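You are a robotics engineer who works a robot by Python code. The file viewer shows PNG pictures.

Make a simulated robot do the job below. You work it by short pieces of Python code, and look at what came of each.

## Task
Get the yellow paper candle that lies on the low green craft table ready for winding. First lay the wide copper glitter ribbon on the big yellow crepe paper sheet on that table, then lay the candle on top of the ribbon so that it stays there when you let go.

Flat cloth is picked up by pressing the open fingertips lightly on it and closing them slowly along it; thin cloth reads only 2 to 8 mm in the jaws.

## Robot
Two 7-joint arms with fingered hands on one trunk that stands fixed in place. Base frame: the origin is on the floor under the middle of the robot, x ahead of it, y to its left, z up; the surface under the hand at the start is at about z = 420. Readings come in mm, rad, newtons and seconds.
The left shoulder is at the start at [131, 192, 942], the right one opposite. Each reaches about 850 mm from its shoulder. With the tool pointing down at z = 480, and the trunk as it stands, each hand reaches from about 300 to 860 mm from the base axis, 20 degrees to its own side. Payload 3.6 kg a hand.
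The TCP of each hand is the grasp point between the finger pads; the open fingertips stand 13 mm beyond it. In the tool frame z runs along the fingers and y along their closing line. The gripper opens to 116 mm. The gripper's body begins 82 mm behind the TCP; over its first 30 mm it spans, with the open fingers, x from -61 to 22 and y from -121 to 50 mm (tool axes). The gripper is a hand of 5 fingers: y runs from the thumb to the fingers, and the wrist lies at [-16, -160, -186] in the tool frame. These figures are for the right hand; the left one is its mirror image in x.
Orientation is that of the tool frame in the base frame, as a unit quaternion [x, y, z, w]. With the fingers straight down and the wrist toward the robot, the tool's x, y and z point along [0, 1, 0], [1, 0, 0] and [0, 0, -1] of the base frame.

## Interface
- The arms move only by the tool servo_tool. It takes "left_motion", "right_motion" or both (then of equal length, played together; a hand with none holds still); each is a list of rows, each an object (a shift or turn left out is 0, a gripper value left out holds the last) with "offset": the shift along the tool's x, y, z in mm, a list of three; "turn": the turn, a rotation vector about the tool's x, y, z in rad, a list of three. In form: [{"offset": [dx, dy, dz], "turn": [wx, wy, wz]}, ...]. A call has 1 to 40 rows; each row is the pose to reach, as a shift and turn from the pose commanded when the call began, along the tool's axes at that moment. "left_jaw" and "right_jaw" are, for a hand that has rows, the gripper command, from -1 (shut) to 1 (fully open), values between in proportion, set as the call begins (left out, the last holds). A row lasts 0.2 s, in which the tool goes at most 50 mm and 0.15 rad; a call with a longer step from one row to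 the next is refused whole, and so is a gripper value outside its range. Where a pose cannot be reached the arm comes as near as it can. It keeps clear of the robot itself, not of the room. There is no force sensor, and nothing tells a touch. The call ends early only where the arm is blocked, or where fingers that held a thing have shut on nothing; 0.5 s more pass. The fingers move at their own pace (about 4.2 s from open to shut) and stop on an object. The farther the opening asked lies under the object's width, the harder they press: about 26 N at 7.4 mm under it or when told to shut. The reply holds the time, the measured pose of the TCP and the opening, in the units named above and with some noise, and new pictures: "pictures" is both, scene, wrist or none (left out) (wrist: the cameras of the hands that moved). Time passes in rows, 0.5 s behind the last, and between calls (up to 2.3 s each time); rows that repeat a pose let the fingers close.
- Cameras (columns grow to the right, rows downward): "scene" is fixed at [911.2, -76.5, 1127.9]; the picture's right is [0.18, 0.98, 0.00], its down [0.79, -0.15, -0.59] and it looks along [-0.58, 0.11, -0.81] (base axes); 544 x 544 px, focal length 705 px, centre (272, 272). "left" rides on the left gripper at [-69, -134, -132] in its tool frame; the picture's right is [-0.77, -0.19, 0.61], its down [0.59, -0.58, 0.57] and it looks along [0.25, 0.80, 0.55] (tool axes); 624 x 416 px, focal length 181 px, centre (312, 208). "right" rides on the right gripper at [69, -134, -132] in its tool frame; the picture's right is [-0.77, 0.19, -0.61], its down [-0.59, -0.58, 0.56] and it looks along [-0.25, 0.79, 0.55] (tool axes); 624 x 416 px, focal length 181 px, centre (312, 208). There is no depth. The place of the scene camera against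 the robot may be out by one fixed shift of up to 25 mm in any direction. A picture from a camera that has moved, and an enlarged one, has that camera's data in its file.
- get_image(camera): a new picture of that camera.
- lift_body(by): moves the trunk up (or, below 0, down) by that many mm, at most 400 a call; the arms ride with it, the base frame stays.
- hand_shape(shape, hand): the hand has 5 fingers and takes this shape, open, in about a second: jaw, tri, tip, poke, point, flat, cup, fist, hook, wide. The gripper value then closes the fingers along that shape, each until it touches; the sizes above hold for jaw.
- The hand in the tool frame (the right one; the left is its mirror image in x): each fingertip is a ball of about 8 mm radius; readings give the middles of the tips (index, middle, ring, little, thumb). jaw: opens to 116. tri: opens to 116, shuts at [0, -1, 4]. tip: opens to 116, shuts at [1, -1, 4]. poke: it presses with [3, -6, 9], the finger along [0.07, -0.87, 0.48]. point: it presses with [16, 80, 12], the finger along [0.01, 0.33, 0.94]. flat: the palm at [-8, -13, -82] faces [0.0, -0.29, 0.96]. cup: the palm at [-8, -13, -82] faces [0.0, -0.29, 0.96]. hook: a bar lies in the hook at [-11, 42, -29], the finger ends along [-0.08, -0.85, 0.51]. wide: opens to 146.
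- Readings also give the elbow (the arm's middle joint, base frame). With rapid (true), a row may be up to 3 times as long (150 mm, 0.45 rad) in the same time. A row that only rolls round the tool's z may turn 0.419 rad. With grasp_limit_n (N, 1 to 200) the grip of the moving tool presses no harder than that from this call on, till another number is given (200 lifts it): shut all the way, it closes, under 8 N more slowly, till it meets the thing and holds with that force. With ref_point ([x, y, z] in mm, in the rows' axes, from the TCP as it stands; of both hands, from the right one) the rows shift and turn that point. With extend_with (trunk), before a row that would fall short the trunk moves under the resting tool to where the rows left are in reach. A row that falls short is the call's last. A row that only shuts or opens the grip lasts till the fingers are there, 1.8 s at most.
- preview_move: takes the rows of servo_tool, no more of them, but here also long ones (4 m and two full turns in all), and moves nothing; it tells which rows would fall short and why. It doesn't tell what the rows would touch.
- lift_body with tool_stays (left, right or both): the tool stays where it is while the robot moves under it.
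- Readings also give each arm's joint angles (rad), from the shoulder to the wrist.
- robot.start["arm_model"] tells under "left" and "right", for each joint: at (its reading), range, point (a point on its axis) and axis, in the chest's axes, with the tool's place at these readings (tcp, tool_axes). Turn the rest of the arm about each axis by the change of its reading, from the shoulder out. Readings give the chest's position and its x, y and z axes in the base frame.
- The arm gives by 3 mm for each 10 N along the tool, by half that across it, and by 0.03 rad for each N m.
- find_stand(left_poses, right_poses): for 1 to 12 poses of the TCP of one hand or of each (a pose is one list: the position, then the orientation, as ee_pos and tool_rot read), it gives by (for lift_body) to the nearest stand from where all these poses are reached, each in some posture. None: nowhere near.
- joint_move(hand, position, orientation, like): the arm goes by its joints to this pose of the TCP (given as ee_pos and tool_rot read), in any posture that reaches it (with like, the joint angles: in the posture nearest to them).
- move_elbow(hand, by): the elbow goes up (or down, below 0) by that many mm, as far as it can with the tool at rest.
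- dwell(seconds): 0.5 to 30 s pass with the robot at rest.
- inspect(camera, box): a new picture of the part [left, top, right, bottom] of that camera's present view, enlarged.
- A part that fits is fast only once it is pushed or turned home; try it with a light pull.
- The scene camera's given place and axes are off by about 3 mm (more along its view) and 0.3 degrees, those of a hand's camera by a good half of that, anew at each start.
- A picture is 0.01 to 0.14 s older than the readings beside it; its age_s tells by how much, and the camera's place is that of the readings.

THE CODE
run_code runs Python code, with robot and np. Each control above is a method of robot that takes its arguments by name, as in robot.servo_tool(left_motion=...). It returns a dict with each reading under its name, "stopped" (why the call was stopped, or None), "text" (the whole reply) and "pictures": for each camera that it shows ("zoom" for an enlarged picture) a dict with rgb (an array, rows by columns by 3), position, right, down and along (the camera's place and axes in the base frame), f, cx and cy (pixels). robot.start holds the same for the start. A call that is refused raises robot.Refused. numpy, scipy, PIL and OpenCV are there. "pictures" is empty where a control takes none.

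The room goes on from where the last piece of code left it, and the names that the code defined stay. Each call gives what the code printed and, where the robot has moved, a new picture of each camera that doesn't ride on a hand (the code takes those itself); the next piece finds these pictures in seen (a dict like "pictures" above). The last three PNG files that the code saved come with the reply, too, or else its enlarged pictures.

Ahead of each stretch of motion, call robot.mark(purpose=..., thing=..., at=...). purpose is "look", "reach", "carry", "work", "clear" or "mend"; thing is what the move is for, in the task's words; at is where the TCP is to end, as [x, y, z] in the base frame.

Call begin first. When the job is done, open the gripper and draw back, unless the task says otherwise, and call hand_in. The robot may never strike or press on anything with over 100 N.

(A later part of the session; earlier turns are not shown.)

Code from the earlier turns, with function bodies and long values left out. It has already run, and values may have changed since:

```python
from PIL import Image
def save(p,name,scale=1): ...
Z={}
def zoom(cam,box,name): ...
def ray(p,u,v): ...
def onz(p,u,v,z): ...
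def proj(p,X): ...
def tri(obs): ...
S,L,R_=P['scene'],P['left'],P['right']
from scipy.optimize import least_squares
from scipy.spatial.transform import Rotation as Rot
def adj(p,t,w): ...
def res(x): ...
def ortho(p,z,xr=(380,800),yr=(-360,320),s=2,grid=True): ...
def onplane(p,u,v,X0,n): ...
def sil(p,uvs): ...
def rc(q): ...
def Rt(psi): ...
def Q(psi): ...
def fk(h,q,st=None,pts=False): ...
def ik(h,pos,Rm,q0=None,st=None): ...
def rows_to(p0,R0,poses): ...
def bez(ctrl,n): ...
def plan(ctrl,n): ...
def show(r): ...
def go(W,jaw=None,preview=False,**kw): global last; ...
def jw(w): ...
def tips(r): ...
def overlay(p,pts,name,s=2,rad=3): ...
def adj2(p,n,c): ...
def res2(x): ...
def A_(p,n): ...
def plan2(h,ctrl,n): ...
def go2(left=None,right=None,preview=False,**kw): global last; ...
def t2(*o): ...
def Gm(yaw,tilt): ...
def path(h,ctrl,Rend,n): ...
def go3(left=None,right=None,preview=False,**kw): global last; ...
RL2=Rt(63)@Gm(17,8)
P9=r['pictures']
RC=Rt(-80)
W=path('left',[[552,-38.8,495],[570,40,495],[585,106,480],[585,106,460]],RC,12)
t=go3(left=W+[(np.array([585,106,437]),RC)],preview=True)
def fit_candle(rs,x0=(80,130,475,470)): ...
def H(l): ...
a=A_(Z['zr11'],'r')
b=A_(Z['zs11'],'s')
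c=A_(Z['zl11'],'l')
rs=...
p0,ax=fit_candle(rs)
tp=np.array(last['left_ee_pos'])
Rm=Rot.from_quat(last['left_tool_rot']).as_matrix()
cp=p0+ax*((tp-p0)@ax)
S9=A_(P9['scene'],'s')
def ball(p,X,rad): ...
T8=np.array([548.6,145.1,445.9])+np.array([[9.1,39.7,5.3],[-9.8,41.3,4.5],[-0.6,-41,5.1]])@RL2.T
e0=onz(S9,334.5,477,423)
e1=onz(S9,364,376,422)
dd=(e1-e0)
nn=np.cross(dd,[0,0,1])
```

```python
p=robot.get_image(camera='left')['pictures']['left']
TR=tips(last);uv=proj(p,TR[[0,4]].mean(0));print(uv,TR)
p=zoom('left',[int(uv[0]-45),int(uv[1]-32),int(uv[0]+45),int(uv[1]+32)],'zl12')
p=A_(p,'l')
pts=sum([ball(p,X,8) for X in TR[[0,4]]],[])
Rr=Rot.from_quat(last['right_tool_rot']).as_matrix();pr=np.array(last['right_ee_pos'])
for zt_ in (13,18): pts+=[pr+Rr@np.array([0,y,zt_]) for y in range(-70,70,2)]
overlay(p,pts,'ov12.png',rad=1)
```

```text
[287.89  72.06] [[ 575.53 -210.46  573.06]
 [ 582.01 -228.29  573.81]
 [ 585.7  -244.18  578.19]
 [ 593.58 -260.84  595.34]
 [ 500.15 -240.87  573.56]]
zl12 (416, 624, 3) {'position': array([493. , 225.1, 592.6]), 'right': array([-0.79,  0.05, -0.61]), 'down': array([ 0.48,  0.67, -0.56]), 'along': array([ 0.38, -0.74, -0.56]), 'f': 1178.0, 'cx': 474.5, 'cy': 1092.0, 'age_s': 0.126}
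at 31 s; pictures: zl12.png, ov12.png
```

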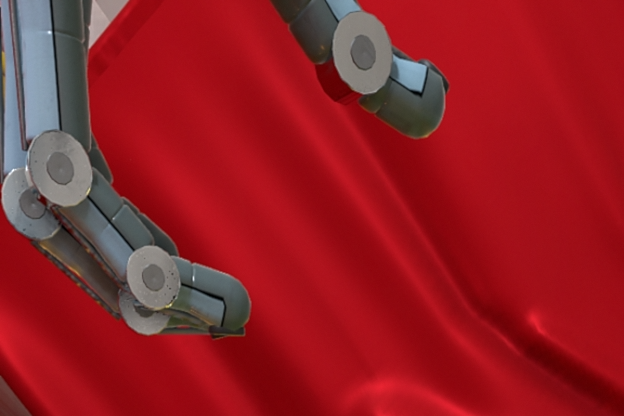

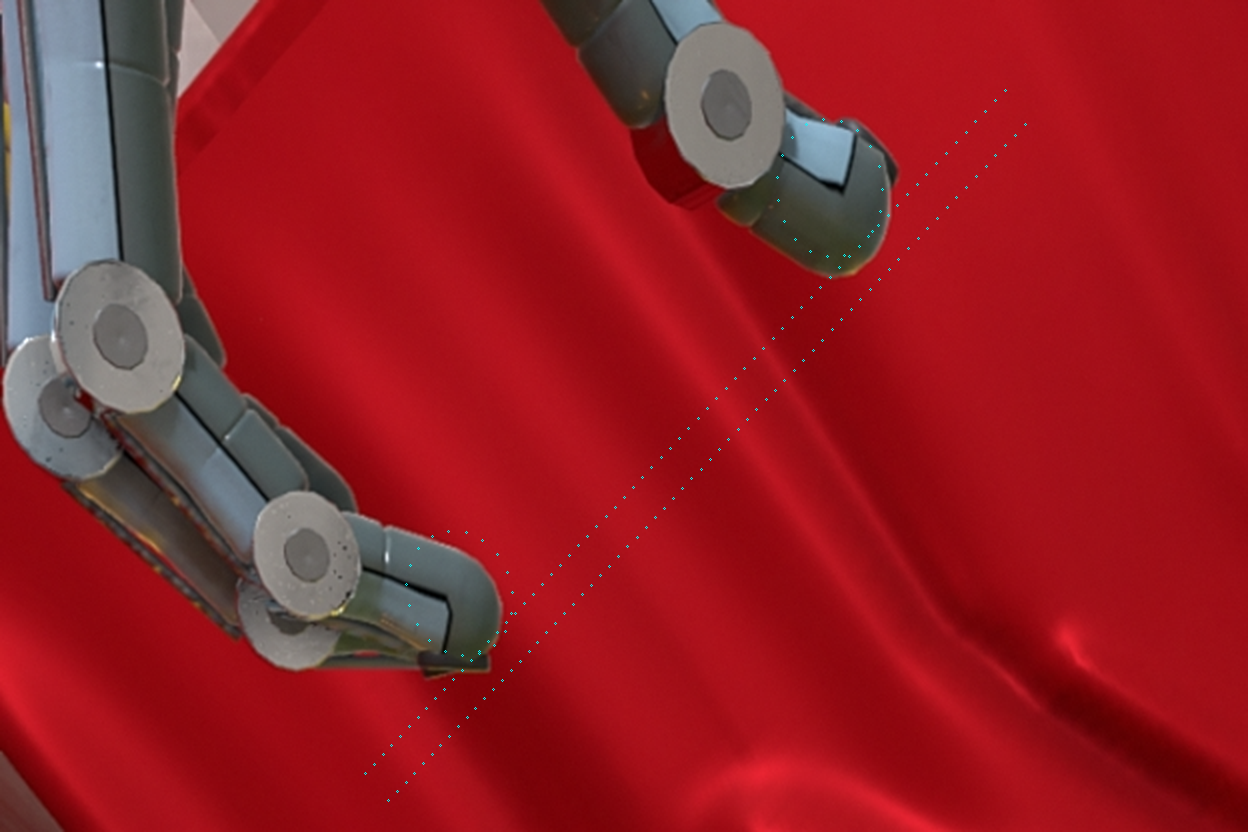

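```python
g=np.array([583,105,440])
robot.mark(purpose='carry',thing='yellow paper candle',at=g.tolist())
r=go3(left=path('left',[g],RC,5))
r=go3(left=[(g,RC)],left_jaw=jw(19),pictures='wrist')
zoom('left',[230,150,500,330],'zl13');save(Z['zl13'],'zl13.png',2)
zoom('right',[0,40,250,206],'zr13');save(Z['zr13'],'zr13.png',2)
zoom('scene',[240,240,544,544],'zs13');save(Z['zs13'],'zs13.png',2)
```

```text
t 32.4 stopped None chest [104.4, -0.5, 950.7]
left [581.8, 104.5, 438.9] roterr [ 0.23  0.02 -0.13] w 8.8 tips [[-7.4, 11.1, 3.7], [10.0, 10.6, 3.3], [27.2, 12.2, 0.0], [45.2, 12.3, -17.1], [0.3, -10.5, 2.8]] q [0.761, 0.518, -0.283, 1.107, 1.426, -1.173, -1.431] elbow [295.3, 306.2, 696.5]
t 33.6 stopped None chest [104.4, -0.6, 950.7]
left [581.9, 104.6, 439.1] roterr [ 0.23  0.02 -0.13] w 17.6 tips [[-7.9, 16.5, 4.0], [10.4, 16.0, 4.2], [27.5, 16.3, 0.3], [45.2, 17.7, -16.9], [0.4, -14.7, 2.3]] q [0.759, 0.518, -0.283, 1.107, 1.426, -1.173, -1.431] elbow [295.3, 306.2, 696.5]
zl13 (416, 624, 3) {'position': array([491.2, 224.3, 571.8]), 'right': array([-0.79,  0.05, -0.61]), 'down': array([ 0.48,  0.67, -0.56]), 'along': array([ 0.38, -0.74, -0.56]), 'f': 418.8, 'cx': 189.5, 'cy': 134.0, 'age_s': 0.116}
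zr13 (416, 624, 3) {'position': array([ 392.6, -199. ,  711.9]), 'right': array([ 0.38, -0.69,  0.61]), 'down': array([-0.4 , -0.72, -0.56]), 'along': array([ 0.83, -0.03, -0.56]), 'f': 452.3, 'cx': 778.8, 'cy': 420.2, 'age_s': 0.114}
zs13 (544, 544, 3) {'position': array([ 911.2,  -76.5, 1127.9]), 'right': array([0.18, 0.98, 0.  ]), 'down': array([ 0.79, -0.15, -0.59]), 'along': array([-0.58,  0.11, -0.81]), 'f': 1261.7, 'cx': 57.3, 'cy': 57.3, 'age_s': 0.095}
at 34 s; pictures: scene, zl13.png, zr13.png, zs13.png
```

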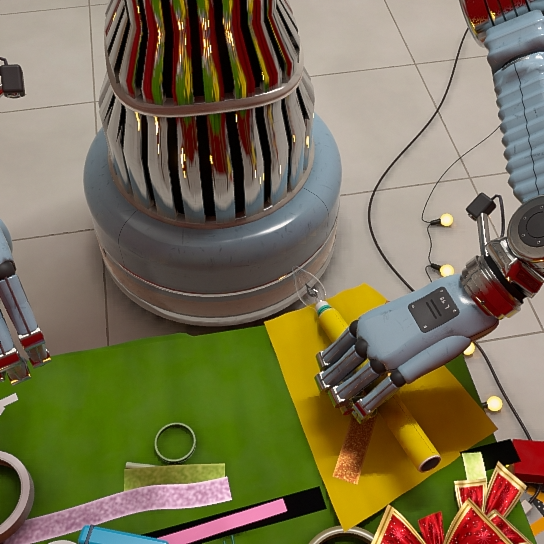

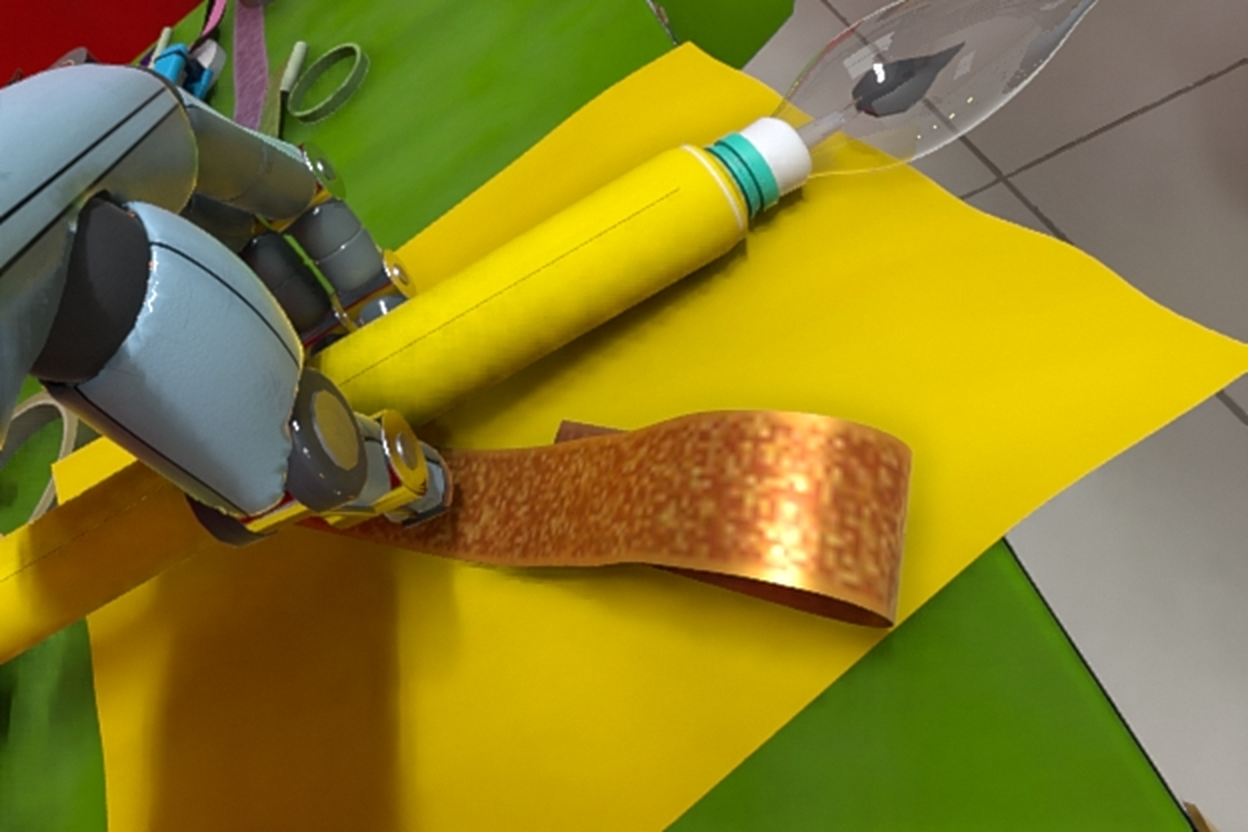

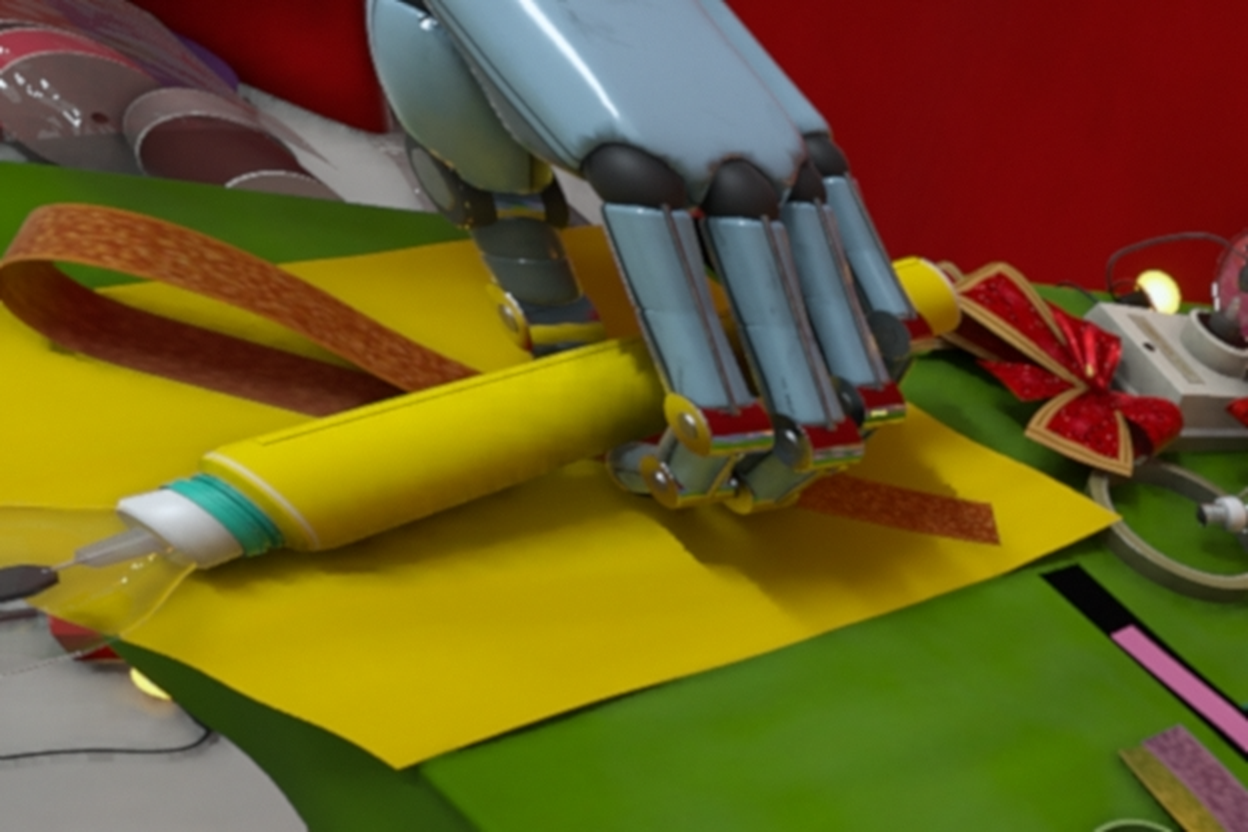

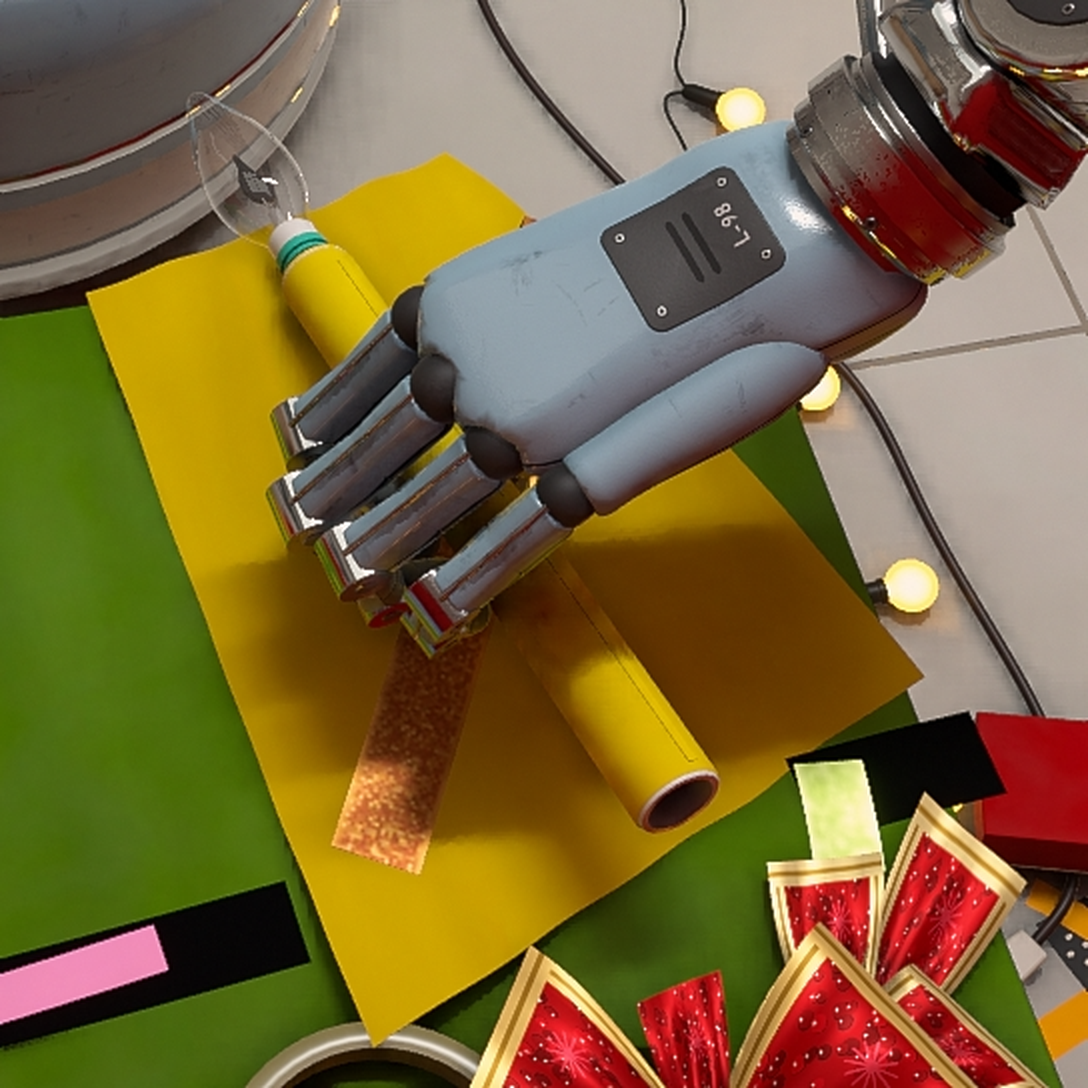

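```python
a=A_(Z['zr13'],'r');b=A_(Z['zs13'],'s');c=A_(Z['zl13'],'l')
rs=sil(c,H([(660,157),(420,293),(730,249),(440,412),(100,606),(10,657),(90,487),(10,533)]))+sil(a,H([(240,439),(600,342),(350,542),(580,461)]))+sil(b,H([(290,303),(325,358),(352,257),(385,302),(500,622),(630,810),(580,562),(712,765)]))
p0,ax=fit_candle(rs,(80,130,435,470))
nn=np.cross([0,0,1],ax);base=onplane(b,679/2,802/2,p0,np.cross(ax,nn));print('base',base)
print('bow tip',t2((b,533,948),(a,1027,437)),'bow2',t2((b,768,863),(A_(Z['zr6'],'r'),299,537)))
e0=onz(S9,334.5,477,423);e1=onz(S9,364,376,422);dd=(e1-e0)/np.linalg.norm(e1-e0);nr=np.array([dd[1],-dd[0],0])
for s_ in (110,130,150,170): X=base-ax*s_;print(s_,X,'inside right edge by',(X-e0)@nr)
print('left cam: right edge',onz(c,480/2,451/2,422),'left edge',onz(c,440/2,557/2,422),'lower corner',onz(c,564/2,419/2,421.5))
cr=Z['zl13'];print('raw: right edge',onz(cr,480/2,451/2,422),'left edge',onz(cr,440/2,557/2,422),'lower corner',onz(cr,564/2,419/2,421.5))
```

```text
res [-0.17  0.39 -0.48 -0.59 -0.14 -0.08 -0.21 -0.15 -0.15 -0.91  1.21  1.59
 -1.04 -0.42  0.53  0.7   0.55 -0.07  2.58 -0.58]
axis [490.    82.69 431.65] [705.   134.68 476.22] yaw 13.593280929262706 pitch 11.391481682899235
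base [699.43 132.56 475.03]
bow tip (array([719.36,  91.11, 436.25]), [1.0, 1.0]) bow2 (array([705.33, 164.08, 424.61]), [2.7, 2.7])
110 [594.62 107.22 453.3 ] inside right edge by 11.348686444982365
130 [575.56 102.61 449.35] inside right edge by -1.9309729875316413
150 [556.51  98.   445.4 ] inside right edge by -15.210632420045595
170 [537.45  93.4  441.45] inside right edge by -28.490291852559537
left cam: right edge [570.71 111.55 422.  ] left edge [585.13 133.1  422.  ] lower corner [548.67 113.16 421.5 ]
raw: right edge [568.52 108.09 422.  ] left edge [582.98 129.75 422.  ] lower corner [546.42 109.7  421.5 ]
at 34 s; pictures: none, as the robot has not moved
```

```python
RC2=Rt(-88);g2=np.array([589,119,440.5])
robot.mark(purpose='mend',thing='yellow paper candle',at=g2.tolist())
W=[(g,RC)]+path('left',[[583,105,454],[589,119,454],g2],RC2,6)
r=go3(left=W,left_jaw=-1,pictures='wrist')
zoom('left',[230,150,500,330],'zl14');save(Z['zl14'],'zl14.png',2)
zoom('right',[0,40,250,206],'zr14');save(Z['zr14'],'zr14.png',2)
zoom('scene',[240,240,544,544],'zs14');save(Z['zs14'],'zs14.png',2)
```

```text
t 36.3 stopped None chest [104.4, -0.5, 950.7]
left [588.3, 117.9, 439.2] roterr [ 0.   -0.11  0.29] w 12.8 tips [[-8.3, 12.7, 4.2], [9.7, 6.5, 3.7], [26.9, 5.9, 0.1], [43.7, 13.1, -16.6], [0.5, -8.6, 3.2]] q [0.867, 0.517, -0.291, 0.913, 1.484, -1.29, -1.627] elbow [327.2, 299.1, 713.4]
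zl14 (416, 624, 3) {'position': array([514.7, 249. , 570.9]), 'right': array([-0.78,  0.16, -0.61]), 'down': array([ 0.57,  0.6 , -0.56]), 'along': array([ 0.28, -0.78, -0.55]), 'f': 418.8, 'cx': 189.5, 'cy': 134.0, 'age_s': 0.124}
zr14 (416, 624, 3) {'position': array([ 392.6, -199. ,  711.8]), 'right': array([ 0.38, -0.69,  0.61]), 'down': array([-0.4 , -0.72, -0.56]), 'along': array([ 0.83, -0.03, -0.56]), 'f': 452.3, 'cx': 778.8, 'cy': 420.2, 'age_s': 0.121}
zs14 (544, 544, 3) {'position': array([ 911.2,  -76.5, 1127.9]), 'right': array([0.18, 0.98, 0.  ]), 'down': array([ 0.79, -0.15, -0.59]), 'along': array([-0.58,  0.11, -0.81]), 'f': 1261.7, 'cx': 57.3, 'cy': 57.3, 'age_s': 0.102}
at 36 s; pictures: scene, zl14.png, zr14.png, zs14.png
```

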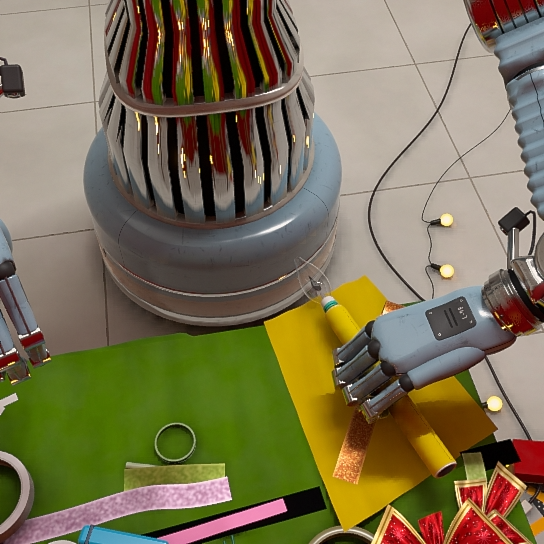

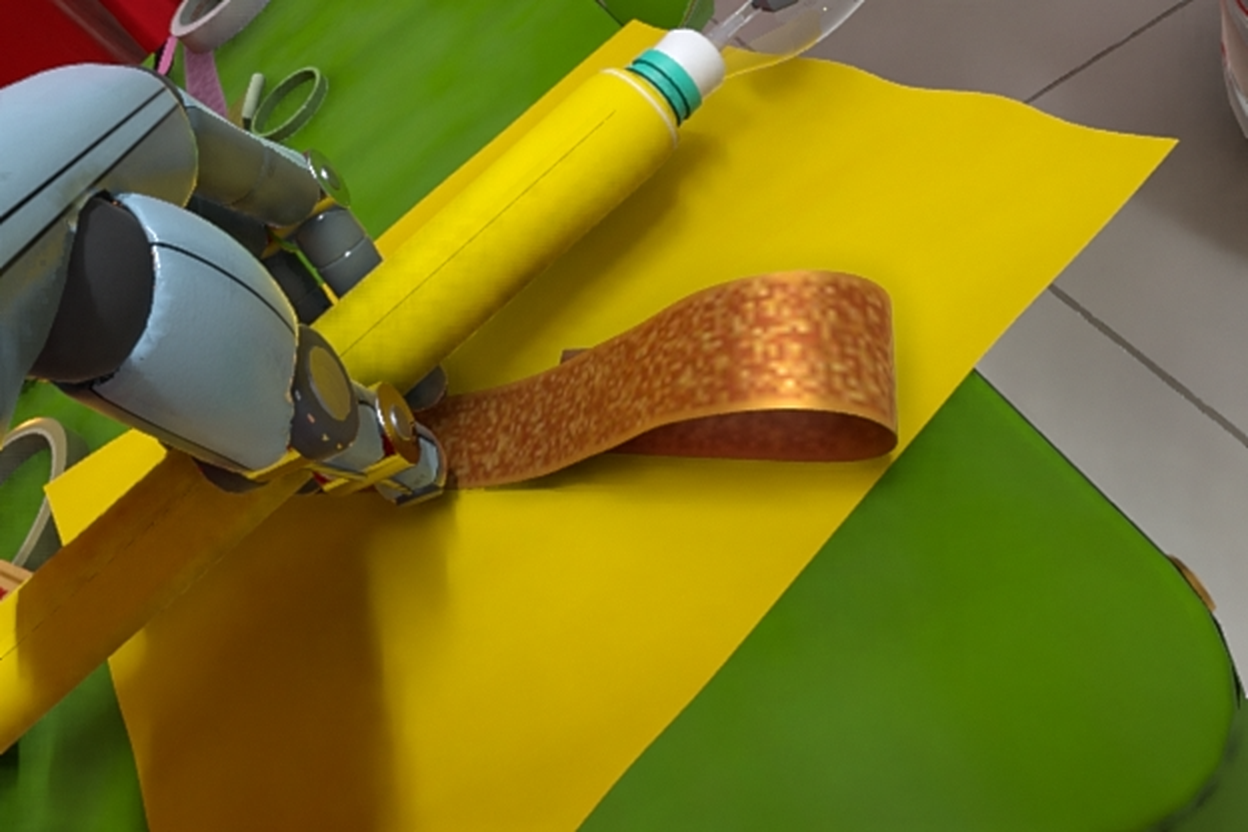

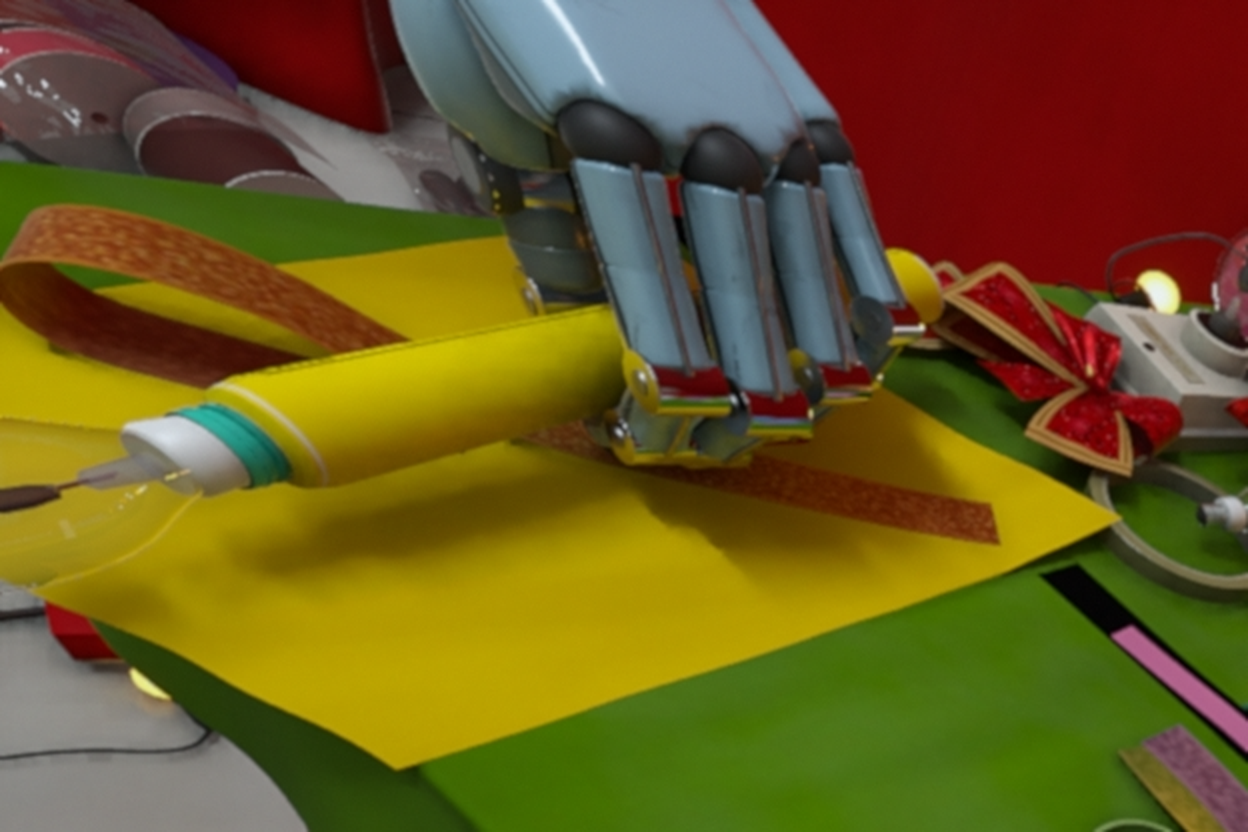

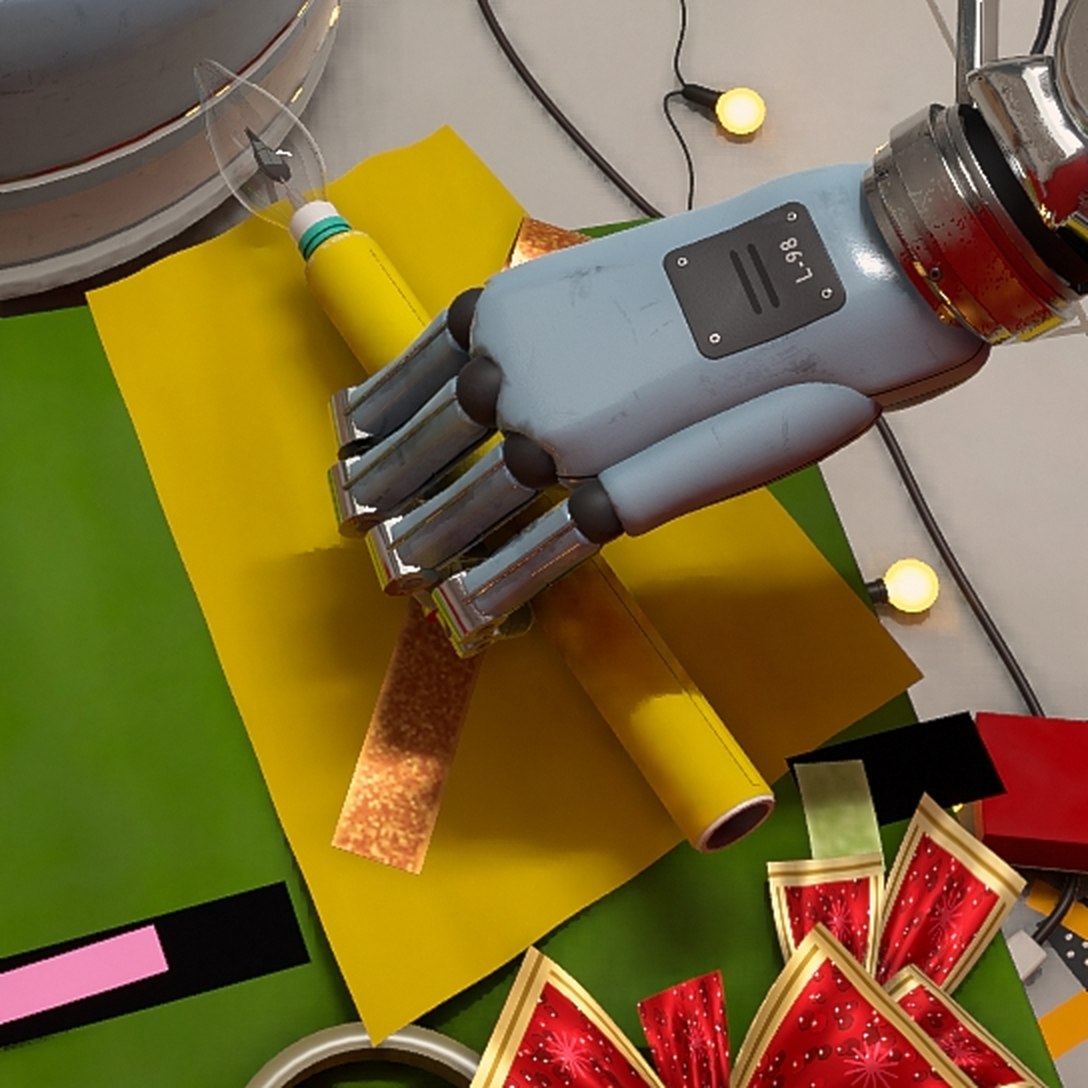

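```python
robot.mark(purpose='carry',thing='yellow paper candle',at=g2.tolist())
r=go3(left=[(g2,RC2)],left_jaw=jw(22))
r=go3(left=[(g2,RC2)],left_jaw=jw(28.5),pictures='wrist')
zoom('left',[230,150,500,330],'zl15');save(Z['zl15'],'zl15.png',2)
zoom('right',[0,40,250,206],'zr15');save(Z['zr15'],'zr15.png',2)
zoom('scene',[240,240,544,544],'zs15');save(Z['zs15'],'zs15.png',2)
```

```text
t 41.8 stopped None chest [104.4, -0.6, 950.7]
left [588.6, 117.9, 438.7] roterr [ 0.   -0.11  0.29] w 13.7 tips [[-8.0, 16.1, 4.1], [10.0, 11.6, 3.8], [26.9, 11.4, -0.2], [44.6, 18.2, -17.3], [-0.7, -11.1, -1.3]] q [0.867, 0.517, -0.291, 0.909, 1.484, -1.288, -1.628] elbow [327.2, 299.1, 713.4]
t 43.1 stopped None chest [104.4, -0.6, 950.7]
left [588.6, 117.8, 438.9] roterr [ 0.   -0.11  0.29] w 26.3 tips [[-8.5, 22.4, 3.9], [10.2, 21.2, 3.7], [26.1, 22.9, -0.1], [44.5, 25.1, -16.0], [0.3, -23.9, 3.6]] q [0.867, 0.517, -0.291, 0.911, 1.484, -1.288, -1.628] elbow [327.2, 299.1, 713.4]
zl15 (416, 624, 3) {'position': array([514.9, 248.8, 570.6]), 'right': array([-0.78,  0.16, -0.61]), 'down': array([ 0.57,  0.6 , -0.56]), 'along': array([ 0.28, -0.78, -0.55]), 'f': 418.8, 'cx': 189.5, 'cy': 134.0, 'age_s': 0.11}
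zr15 (416, 624, 3) {'position': array([ 392.6, -199. ,  711.9]), 'right': array([ 0.38, -0.69,  0.61]), 'down': array([-0.4 , -0.72, -0.56]), 'along': array([ 0.83, -0.03, -0.56]), 'f': 452.3, 'cx': 778.8, 'cy': 420.2, 'age_s': 0.107}
zs15 (544, 544, 3) {'position': array([ 911.2,  -76.5, 1127.9]), 'right': array([0.18, 0.98, 0.  ]), 'down': array([ 0.79, -0.15, -0.59]), 'along': array([-0.58,  0.11, -0.81]), 'f': 1261.7, 'cx': 57.3, 'cy': 57.3, 'age_s': 0.122}
at 43 s; pictures: scene, zl15.png, zr15.png, zs15.png
```

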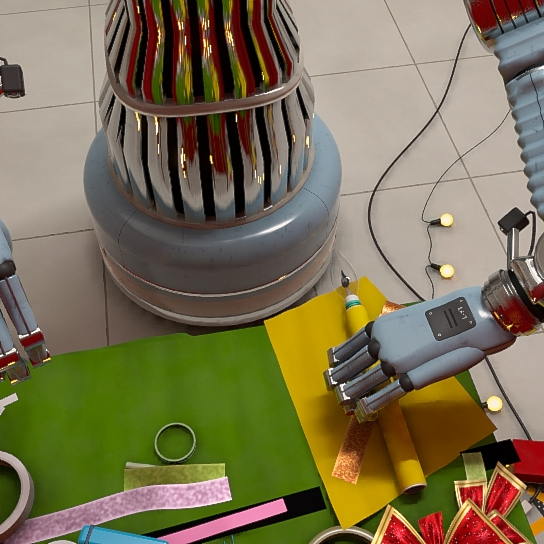

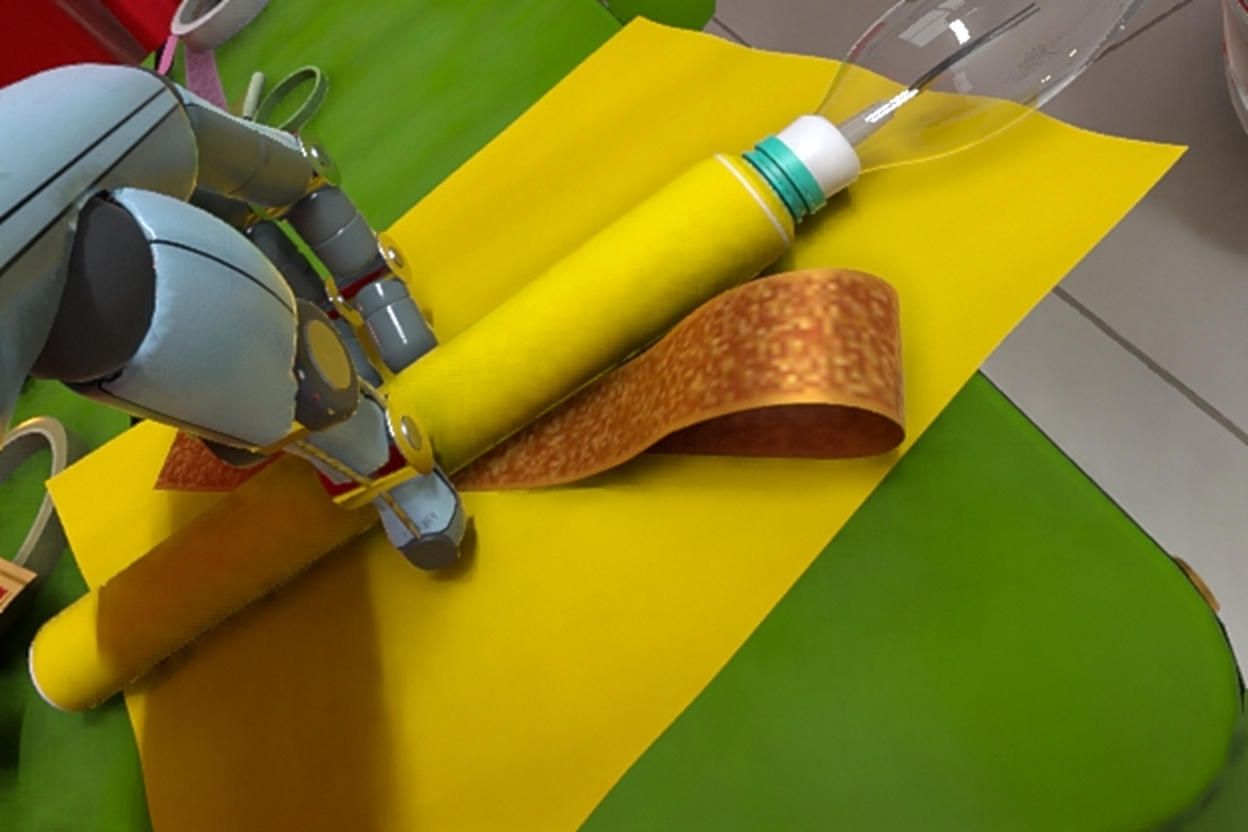

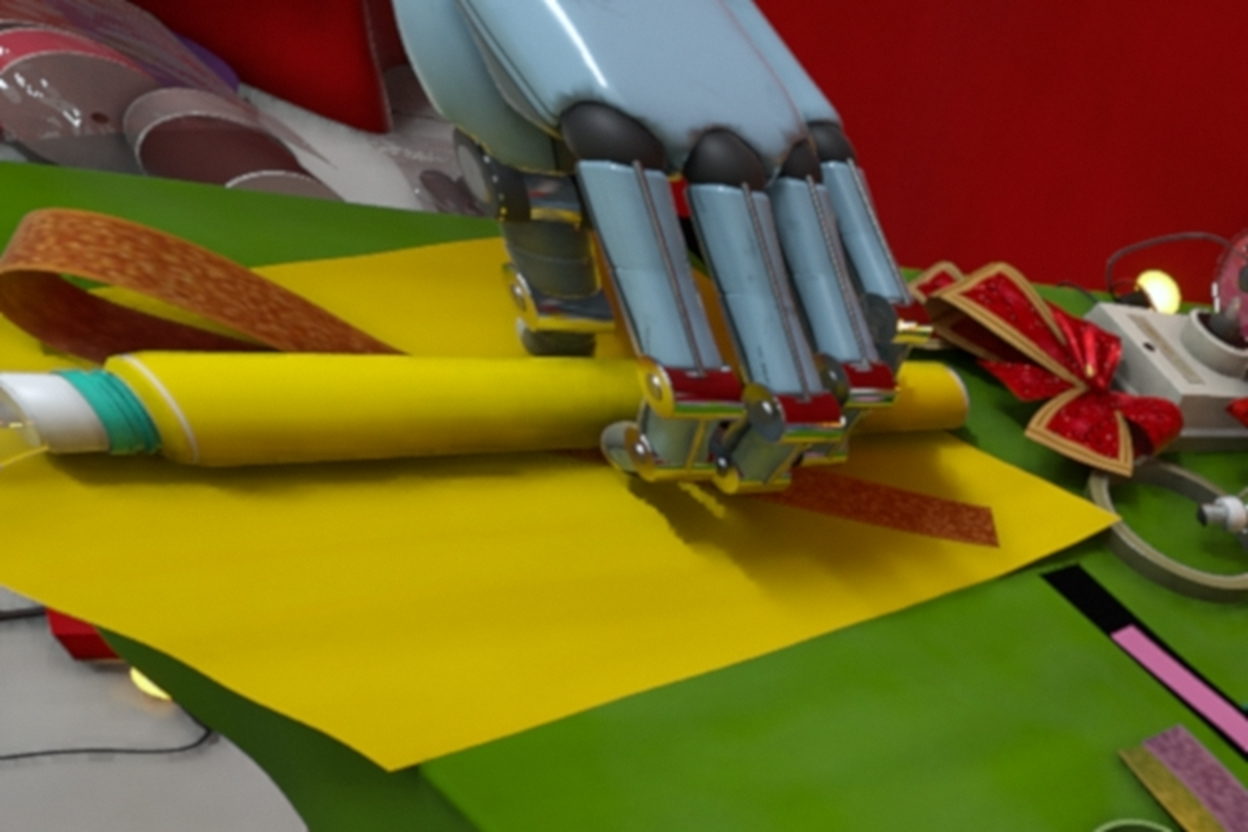

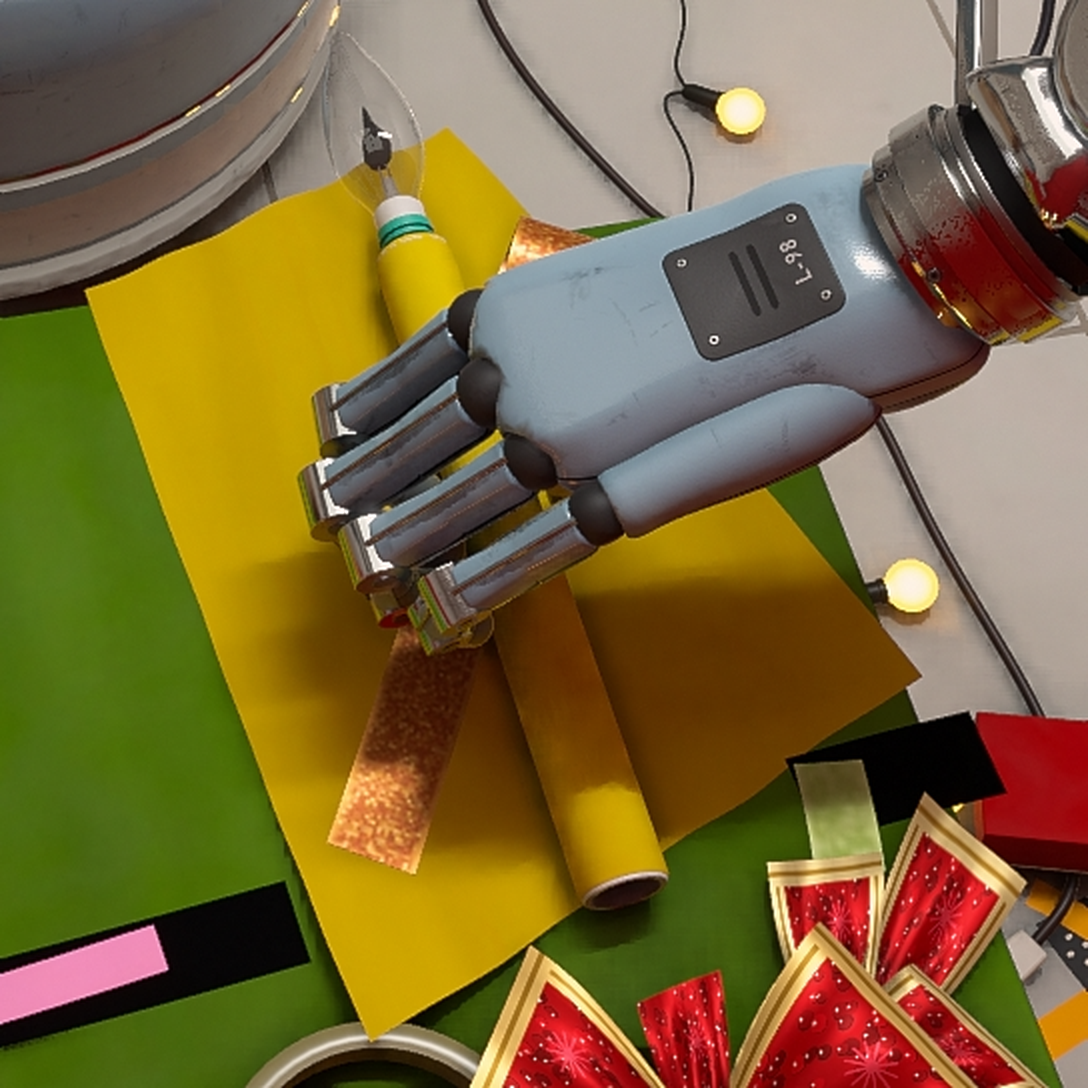

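```python
g3=g2+[0,0,2.5]
robot.mark(purpose='clear',thing='yellow paper candle',at=g3.tolist())
r=go3(left=path('left',[g3],RC2,3),left_jaw=jw(48),pictures='wrist')
zoom('left',[230,150,500,330],'zl16');save(Z['zl16'],'zl16.png',2)
zoom('right',[0,40,250,206],'zr16');save(Z['zr16'],'zr16.png',2)
zoom('scene',[240,240,544,544],'zs16');save(Z['zs16'],'zs16.png',2)
```

```text
t 44.3 stopped None chest [104.3, -0.5, 950.7]
left [588.1, 119.4, 441.9] roterr [ 0.   -0.11  0.29] w 48.1 tips [[-9.6, 31.7, 5.6], [9.1, 31.6, 3.9], [27.0, 33.1, -0.4], [43.7, 35.1, -16.7], [-0.1, -32.0, 5.2]] q [0.864, 0.522, -0.29, 0.925, 1.484, -1.292, -1.62] elbow [323.2, 303.4, 715.1]
zl16 (416, 624, 3) {'position': array([514.5, 250.1, 573.6]), 'right': array([-0.78,  0.16, -0.61]), 'down': array([ 0.57,  0.6 , -0.56]), 'along': array([ 0.28, -0.78, -0.55]), 'f': 418.8, 'cx': 189.5, 'cy': 134.0, 'age_s': 0.106}
zr16 (416, 624, 3) {'position': array([ 392.5, -199. ,  711.9]), 'right': array([ 0.38, -0.69,  0.61]), 'down': array([-0.4 , -0.72, -0.56]), 'along': array([ 0.83, -0.03, -0.56]), 'f': 452.3, 'cx': 778.8, 'cy': 420.2, 'age_s': 0.103}
zs16 (544, 544, 3) {'position': array([ 911.2,  -76.5, 1127.9]), 'right': array([0.18, 0.98, 0.  ]), 'down': array([ 0.79, -0.15, -0.59]), 'along': array([-0.58,  0.11, -0.81]), 'f': 1261.7, 'cx': 57.3, 'cy': 57.3, 'age_s': 0.118}
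at 44 s; pictures: scene, zl16.png, zr16.png, zs16.png
```

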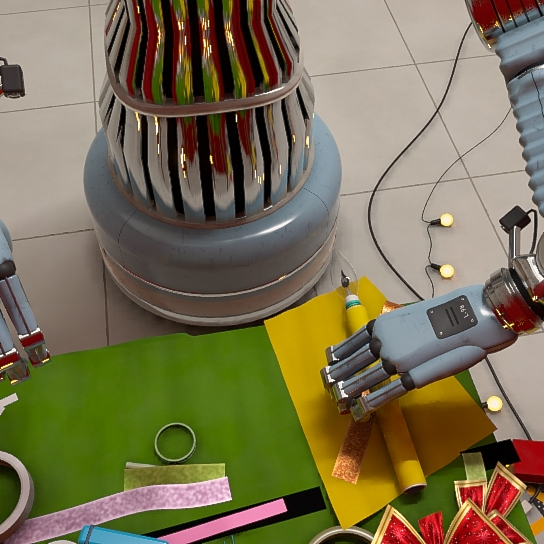

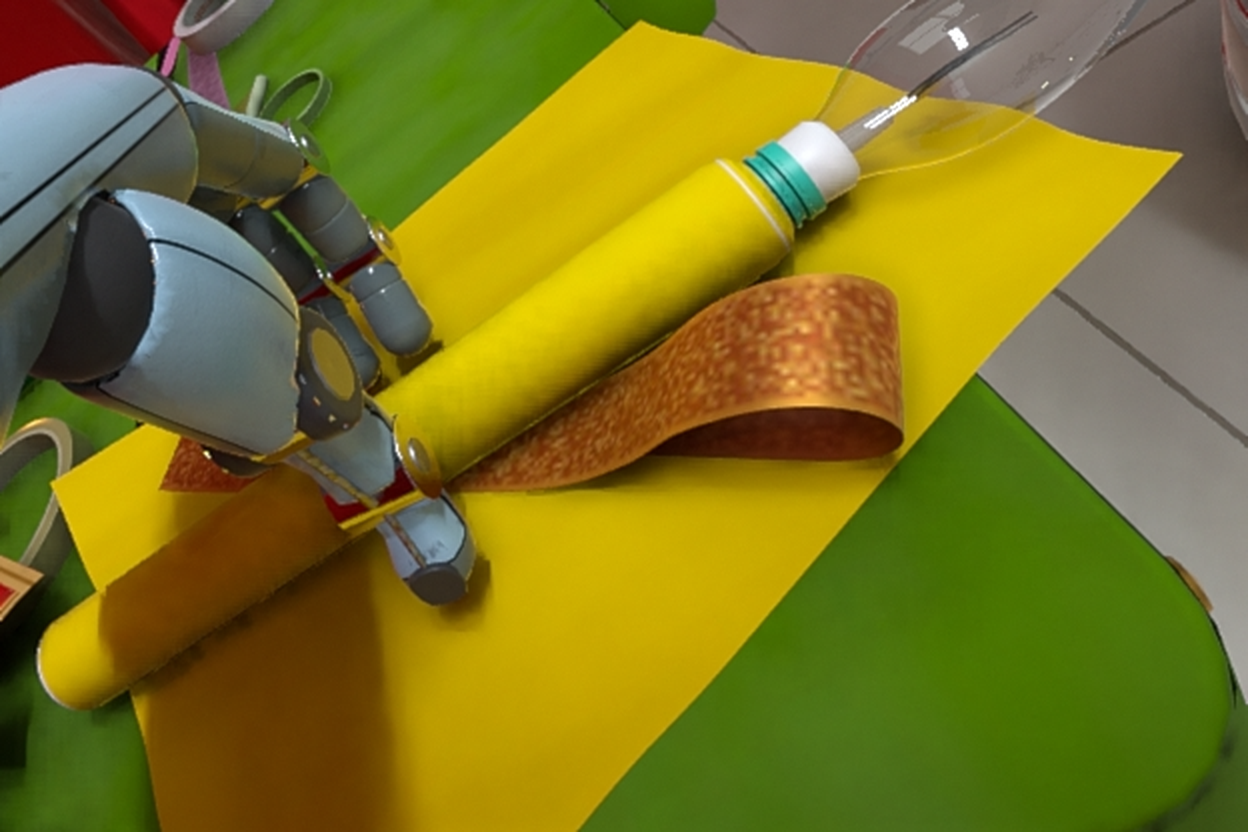

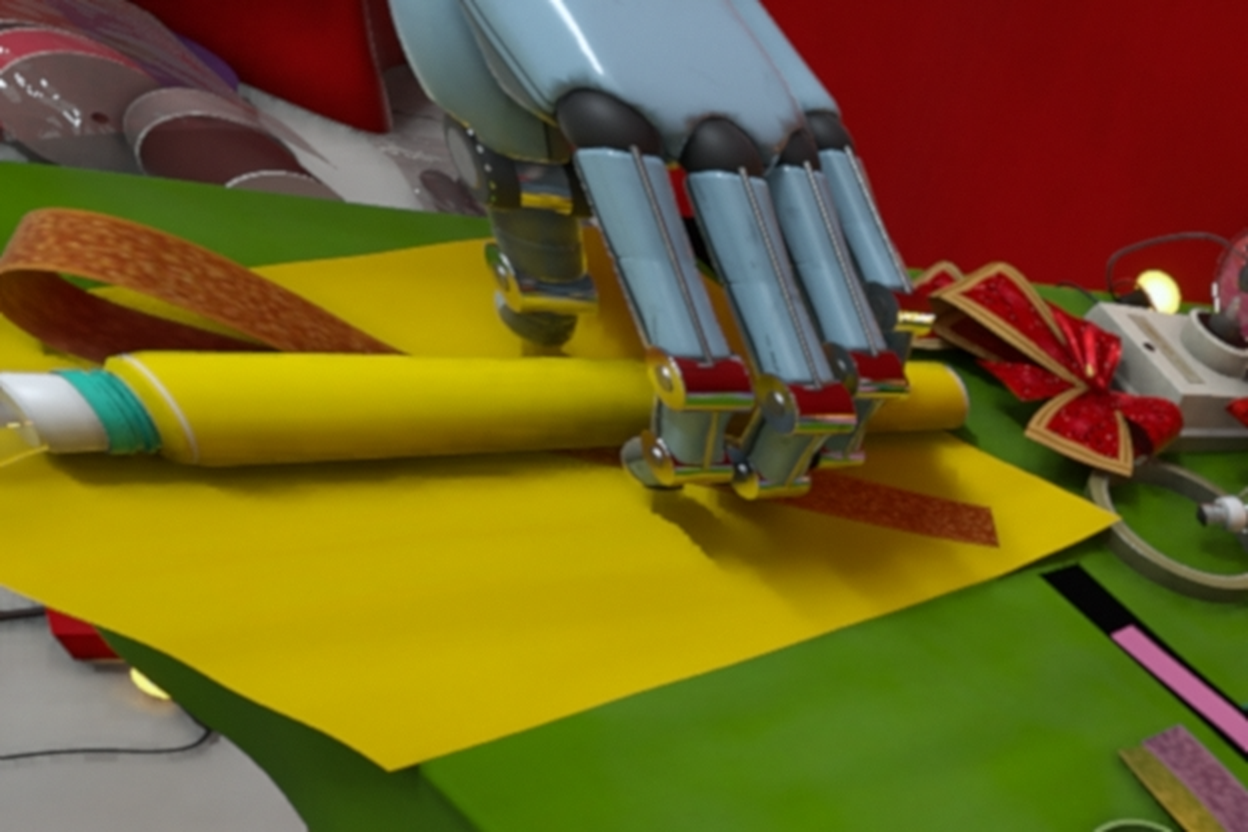

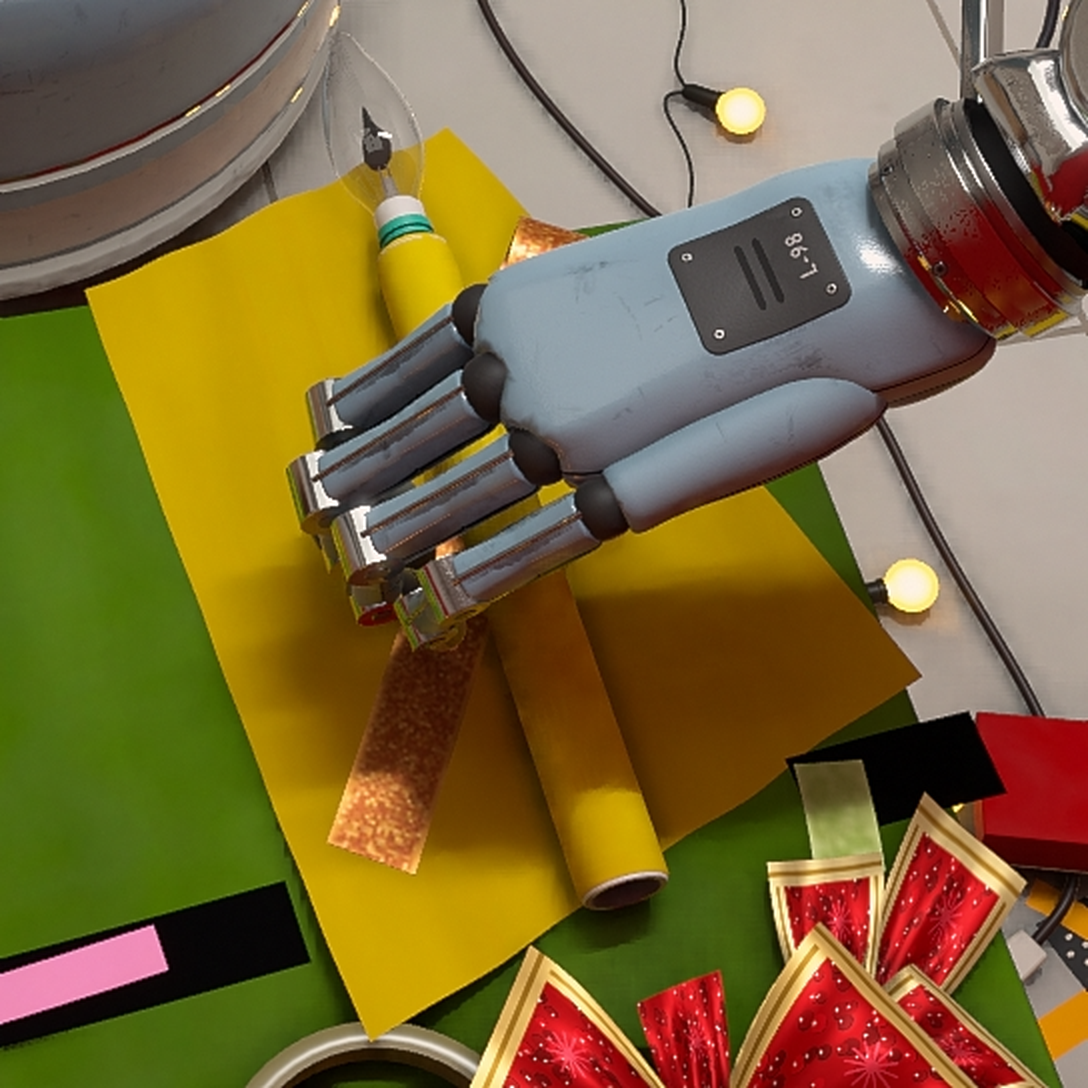

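```python
end=[575,225,590]
W=path('left',[[589,119,540],[589,119,570],end],Rt(-62),11)
# hold the heading until the tips are above the candle
W=[(p,Rt(-88+26*np.clip((i-2)/8,0,1)**1.0)) for i,(p,_) in enumerate(W)]
robot.mark(purpose='clear',thing='yellow paper candle',at=end)
r=go3(left=W,left_jaw=1,pictures='both')
zoom('left',[290,170,500,320],'zl17');save(Z['zl17'],'zl17.png',2)
zoom('scene',[240,240,544,544],'zs17');save(Z['zs17'],'zs17.png',2)
im=Image.new('RGB',(1088,544));im.paste(Image.fromarray(np.uint8(S['rgb'])),(0,0));im.paste(Image.fromarray(np.uint8(r['pictures']['scene']['rgb'])),(544,0));im.save('cmp.png')
```

```text
t 47.0 stopped None chest [104.4, -0.4, 950.7]
left [575.4, 225.4, 588.2] roterr [ 0.03 -0.11  0.02] w 115.7 tips [[-9.3, 66.6, 4.6], [8.4, 66.1, 5.0], [27.3, 66.9, -0.3], [44.4, 66.2, -18.2], [0.7, -67.4, 3.6]] q [0.531, 0.831, 0.012, 1.637, 1.478, -1.244, -0.932] elbow [226.5, 406.5, 736.6]
zl17 (416, 624, 3) {'position': array([449.6, 310.8, 720.6]), 'right': array([-0.77, -0.19, -0.61]), 'down': array([ 0.25,  0.79, -0.56]), 'along': array([ 0.59, -0.58, -0.56]), 'f': 502.6, 'cx': 81.8, 'cy': 105.4, 'age_s': 0.103}
zs17 (544, 544, 3) {'position': array([ 911.2,  -76.5, 1127.9]), 'right': array([0.18, 0.98, 0.  ]), 'down': array([ 0.79, -0.15, -0.59]), 'along': array([-0.58,  0.11, -0.81]), 'f': 1261.7, 'cx': 57.3, 'cy': 57.3, 'age_s': 0.115}
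at 47 s; pictures: scene, zl17.png, zs17.png, cmp.png
```

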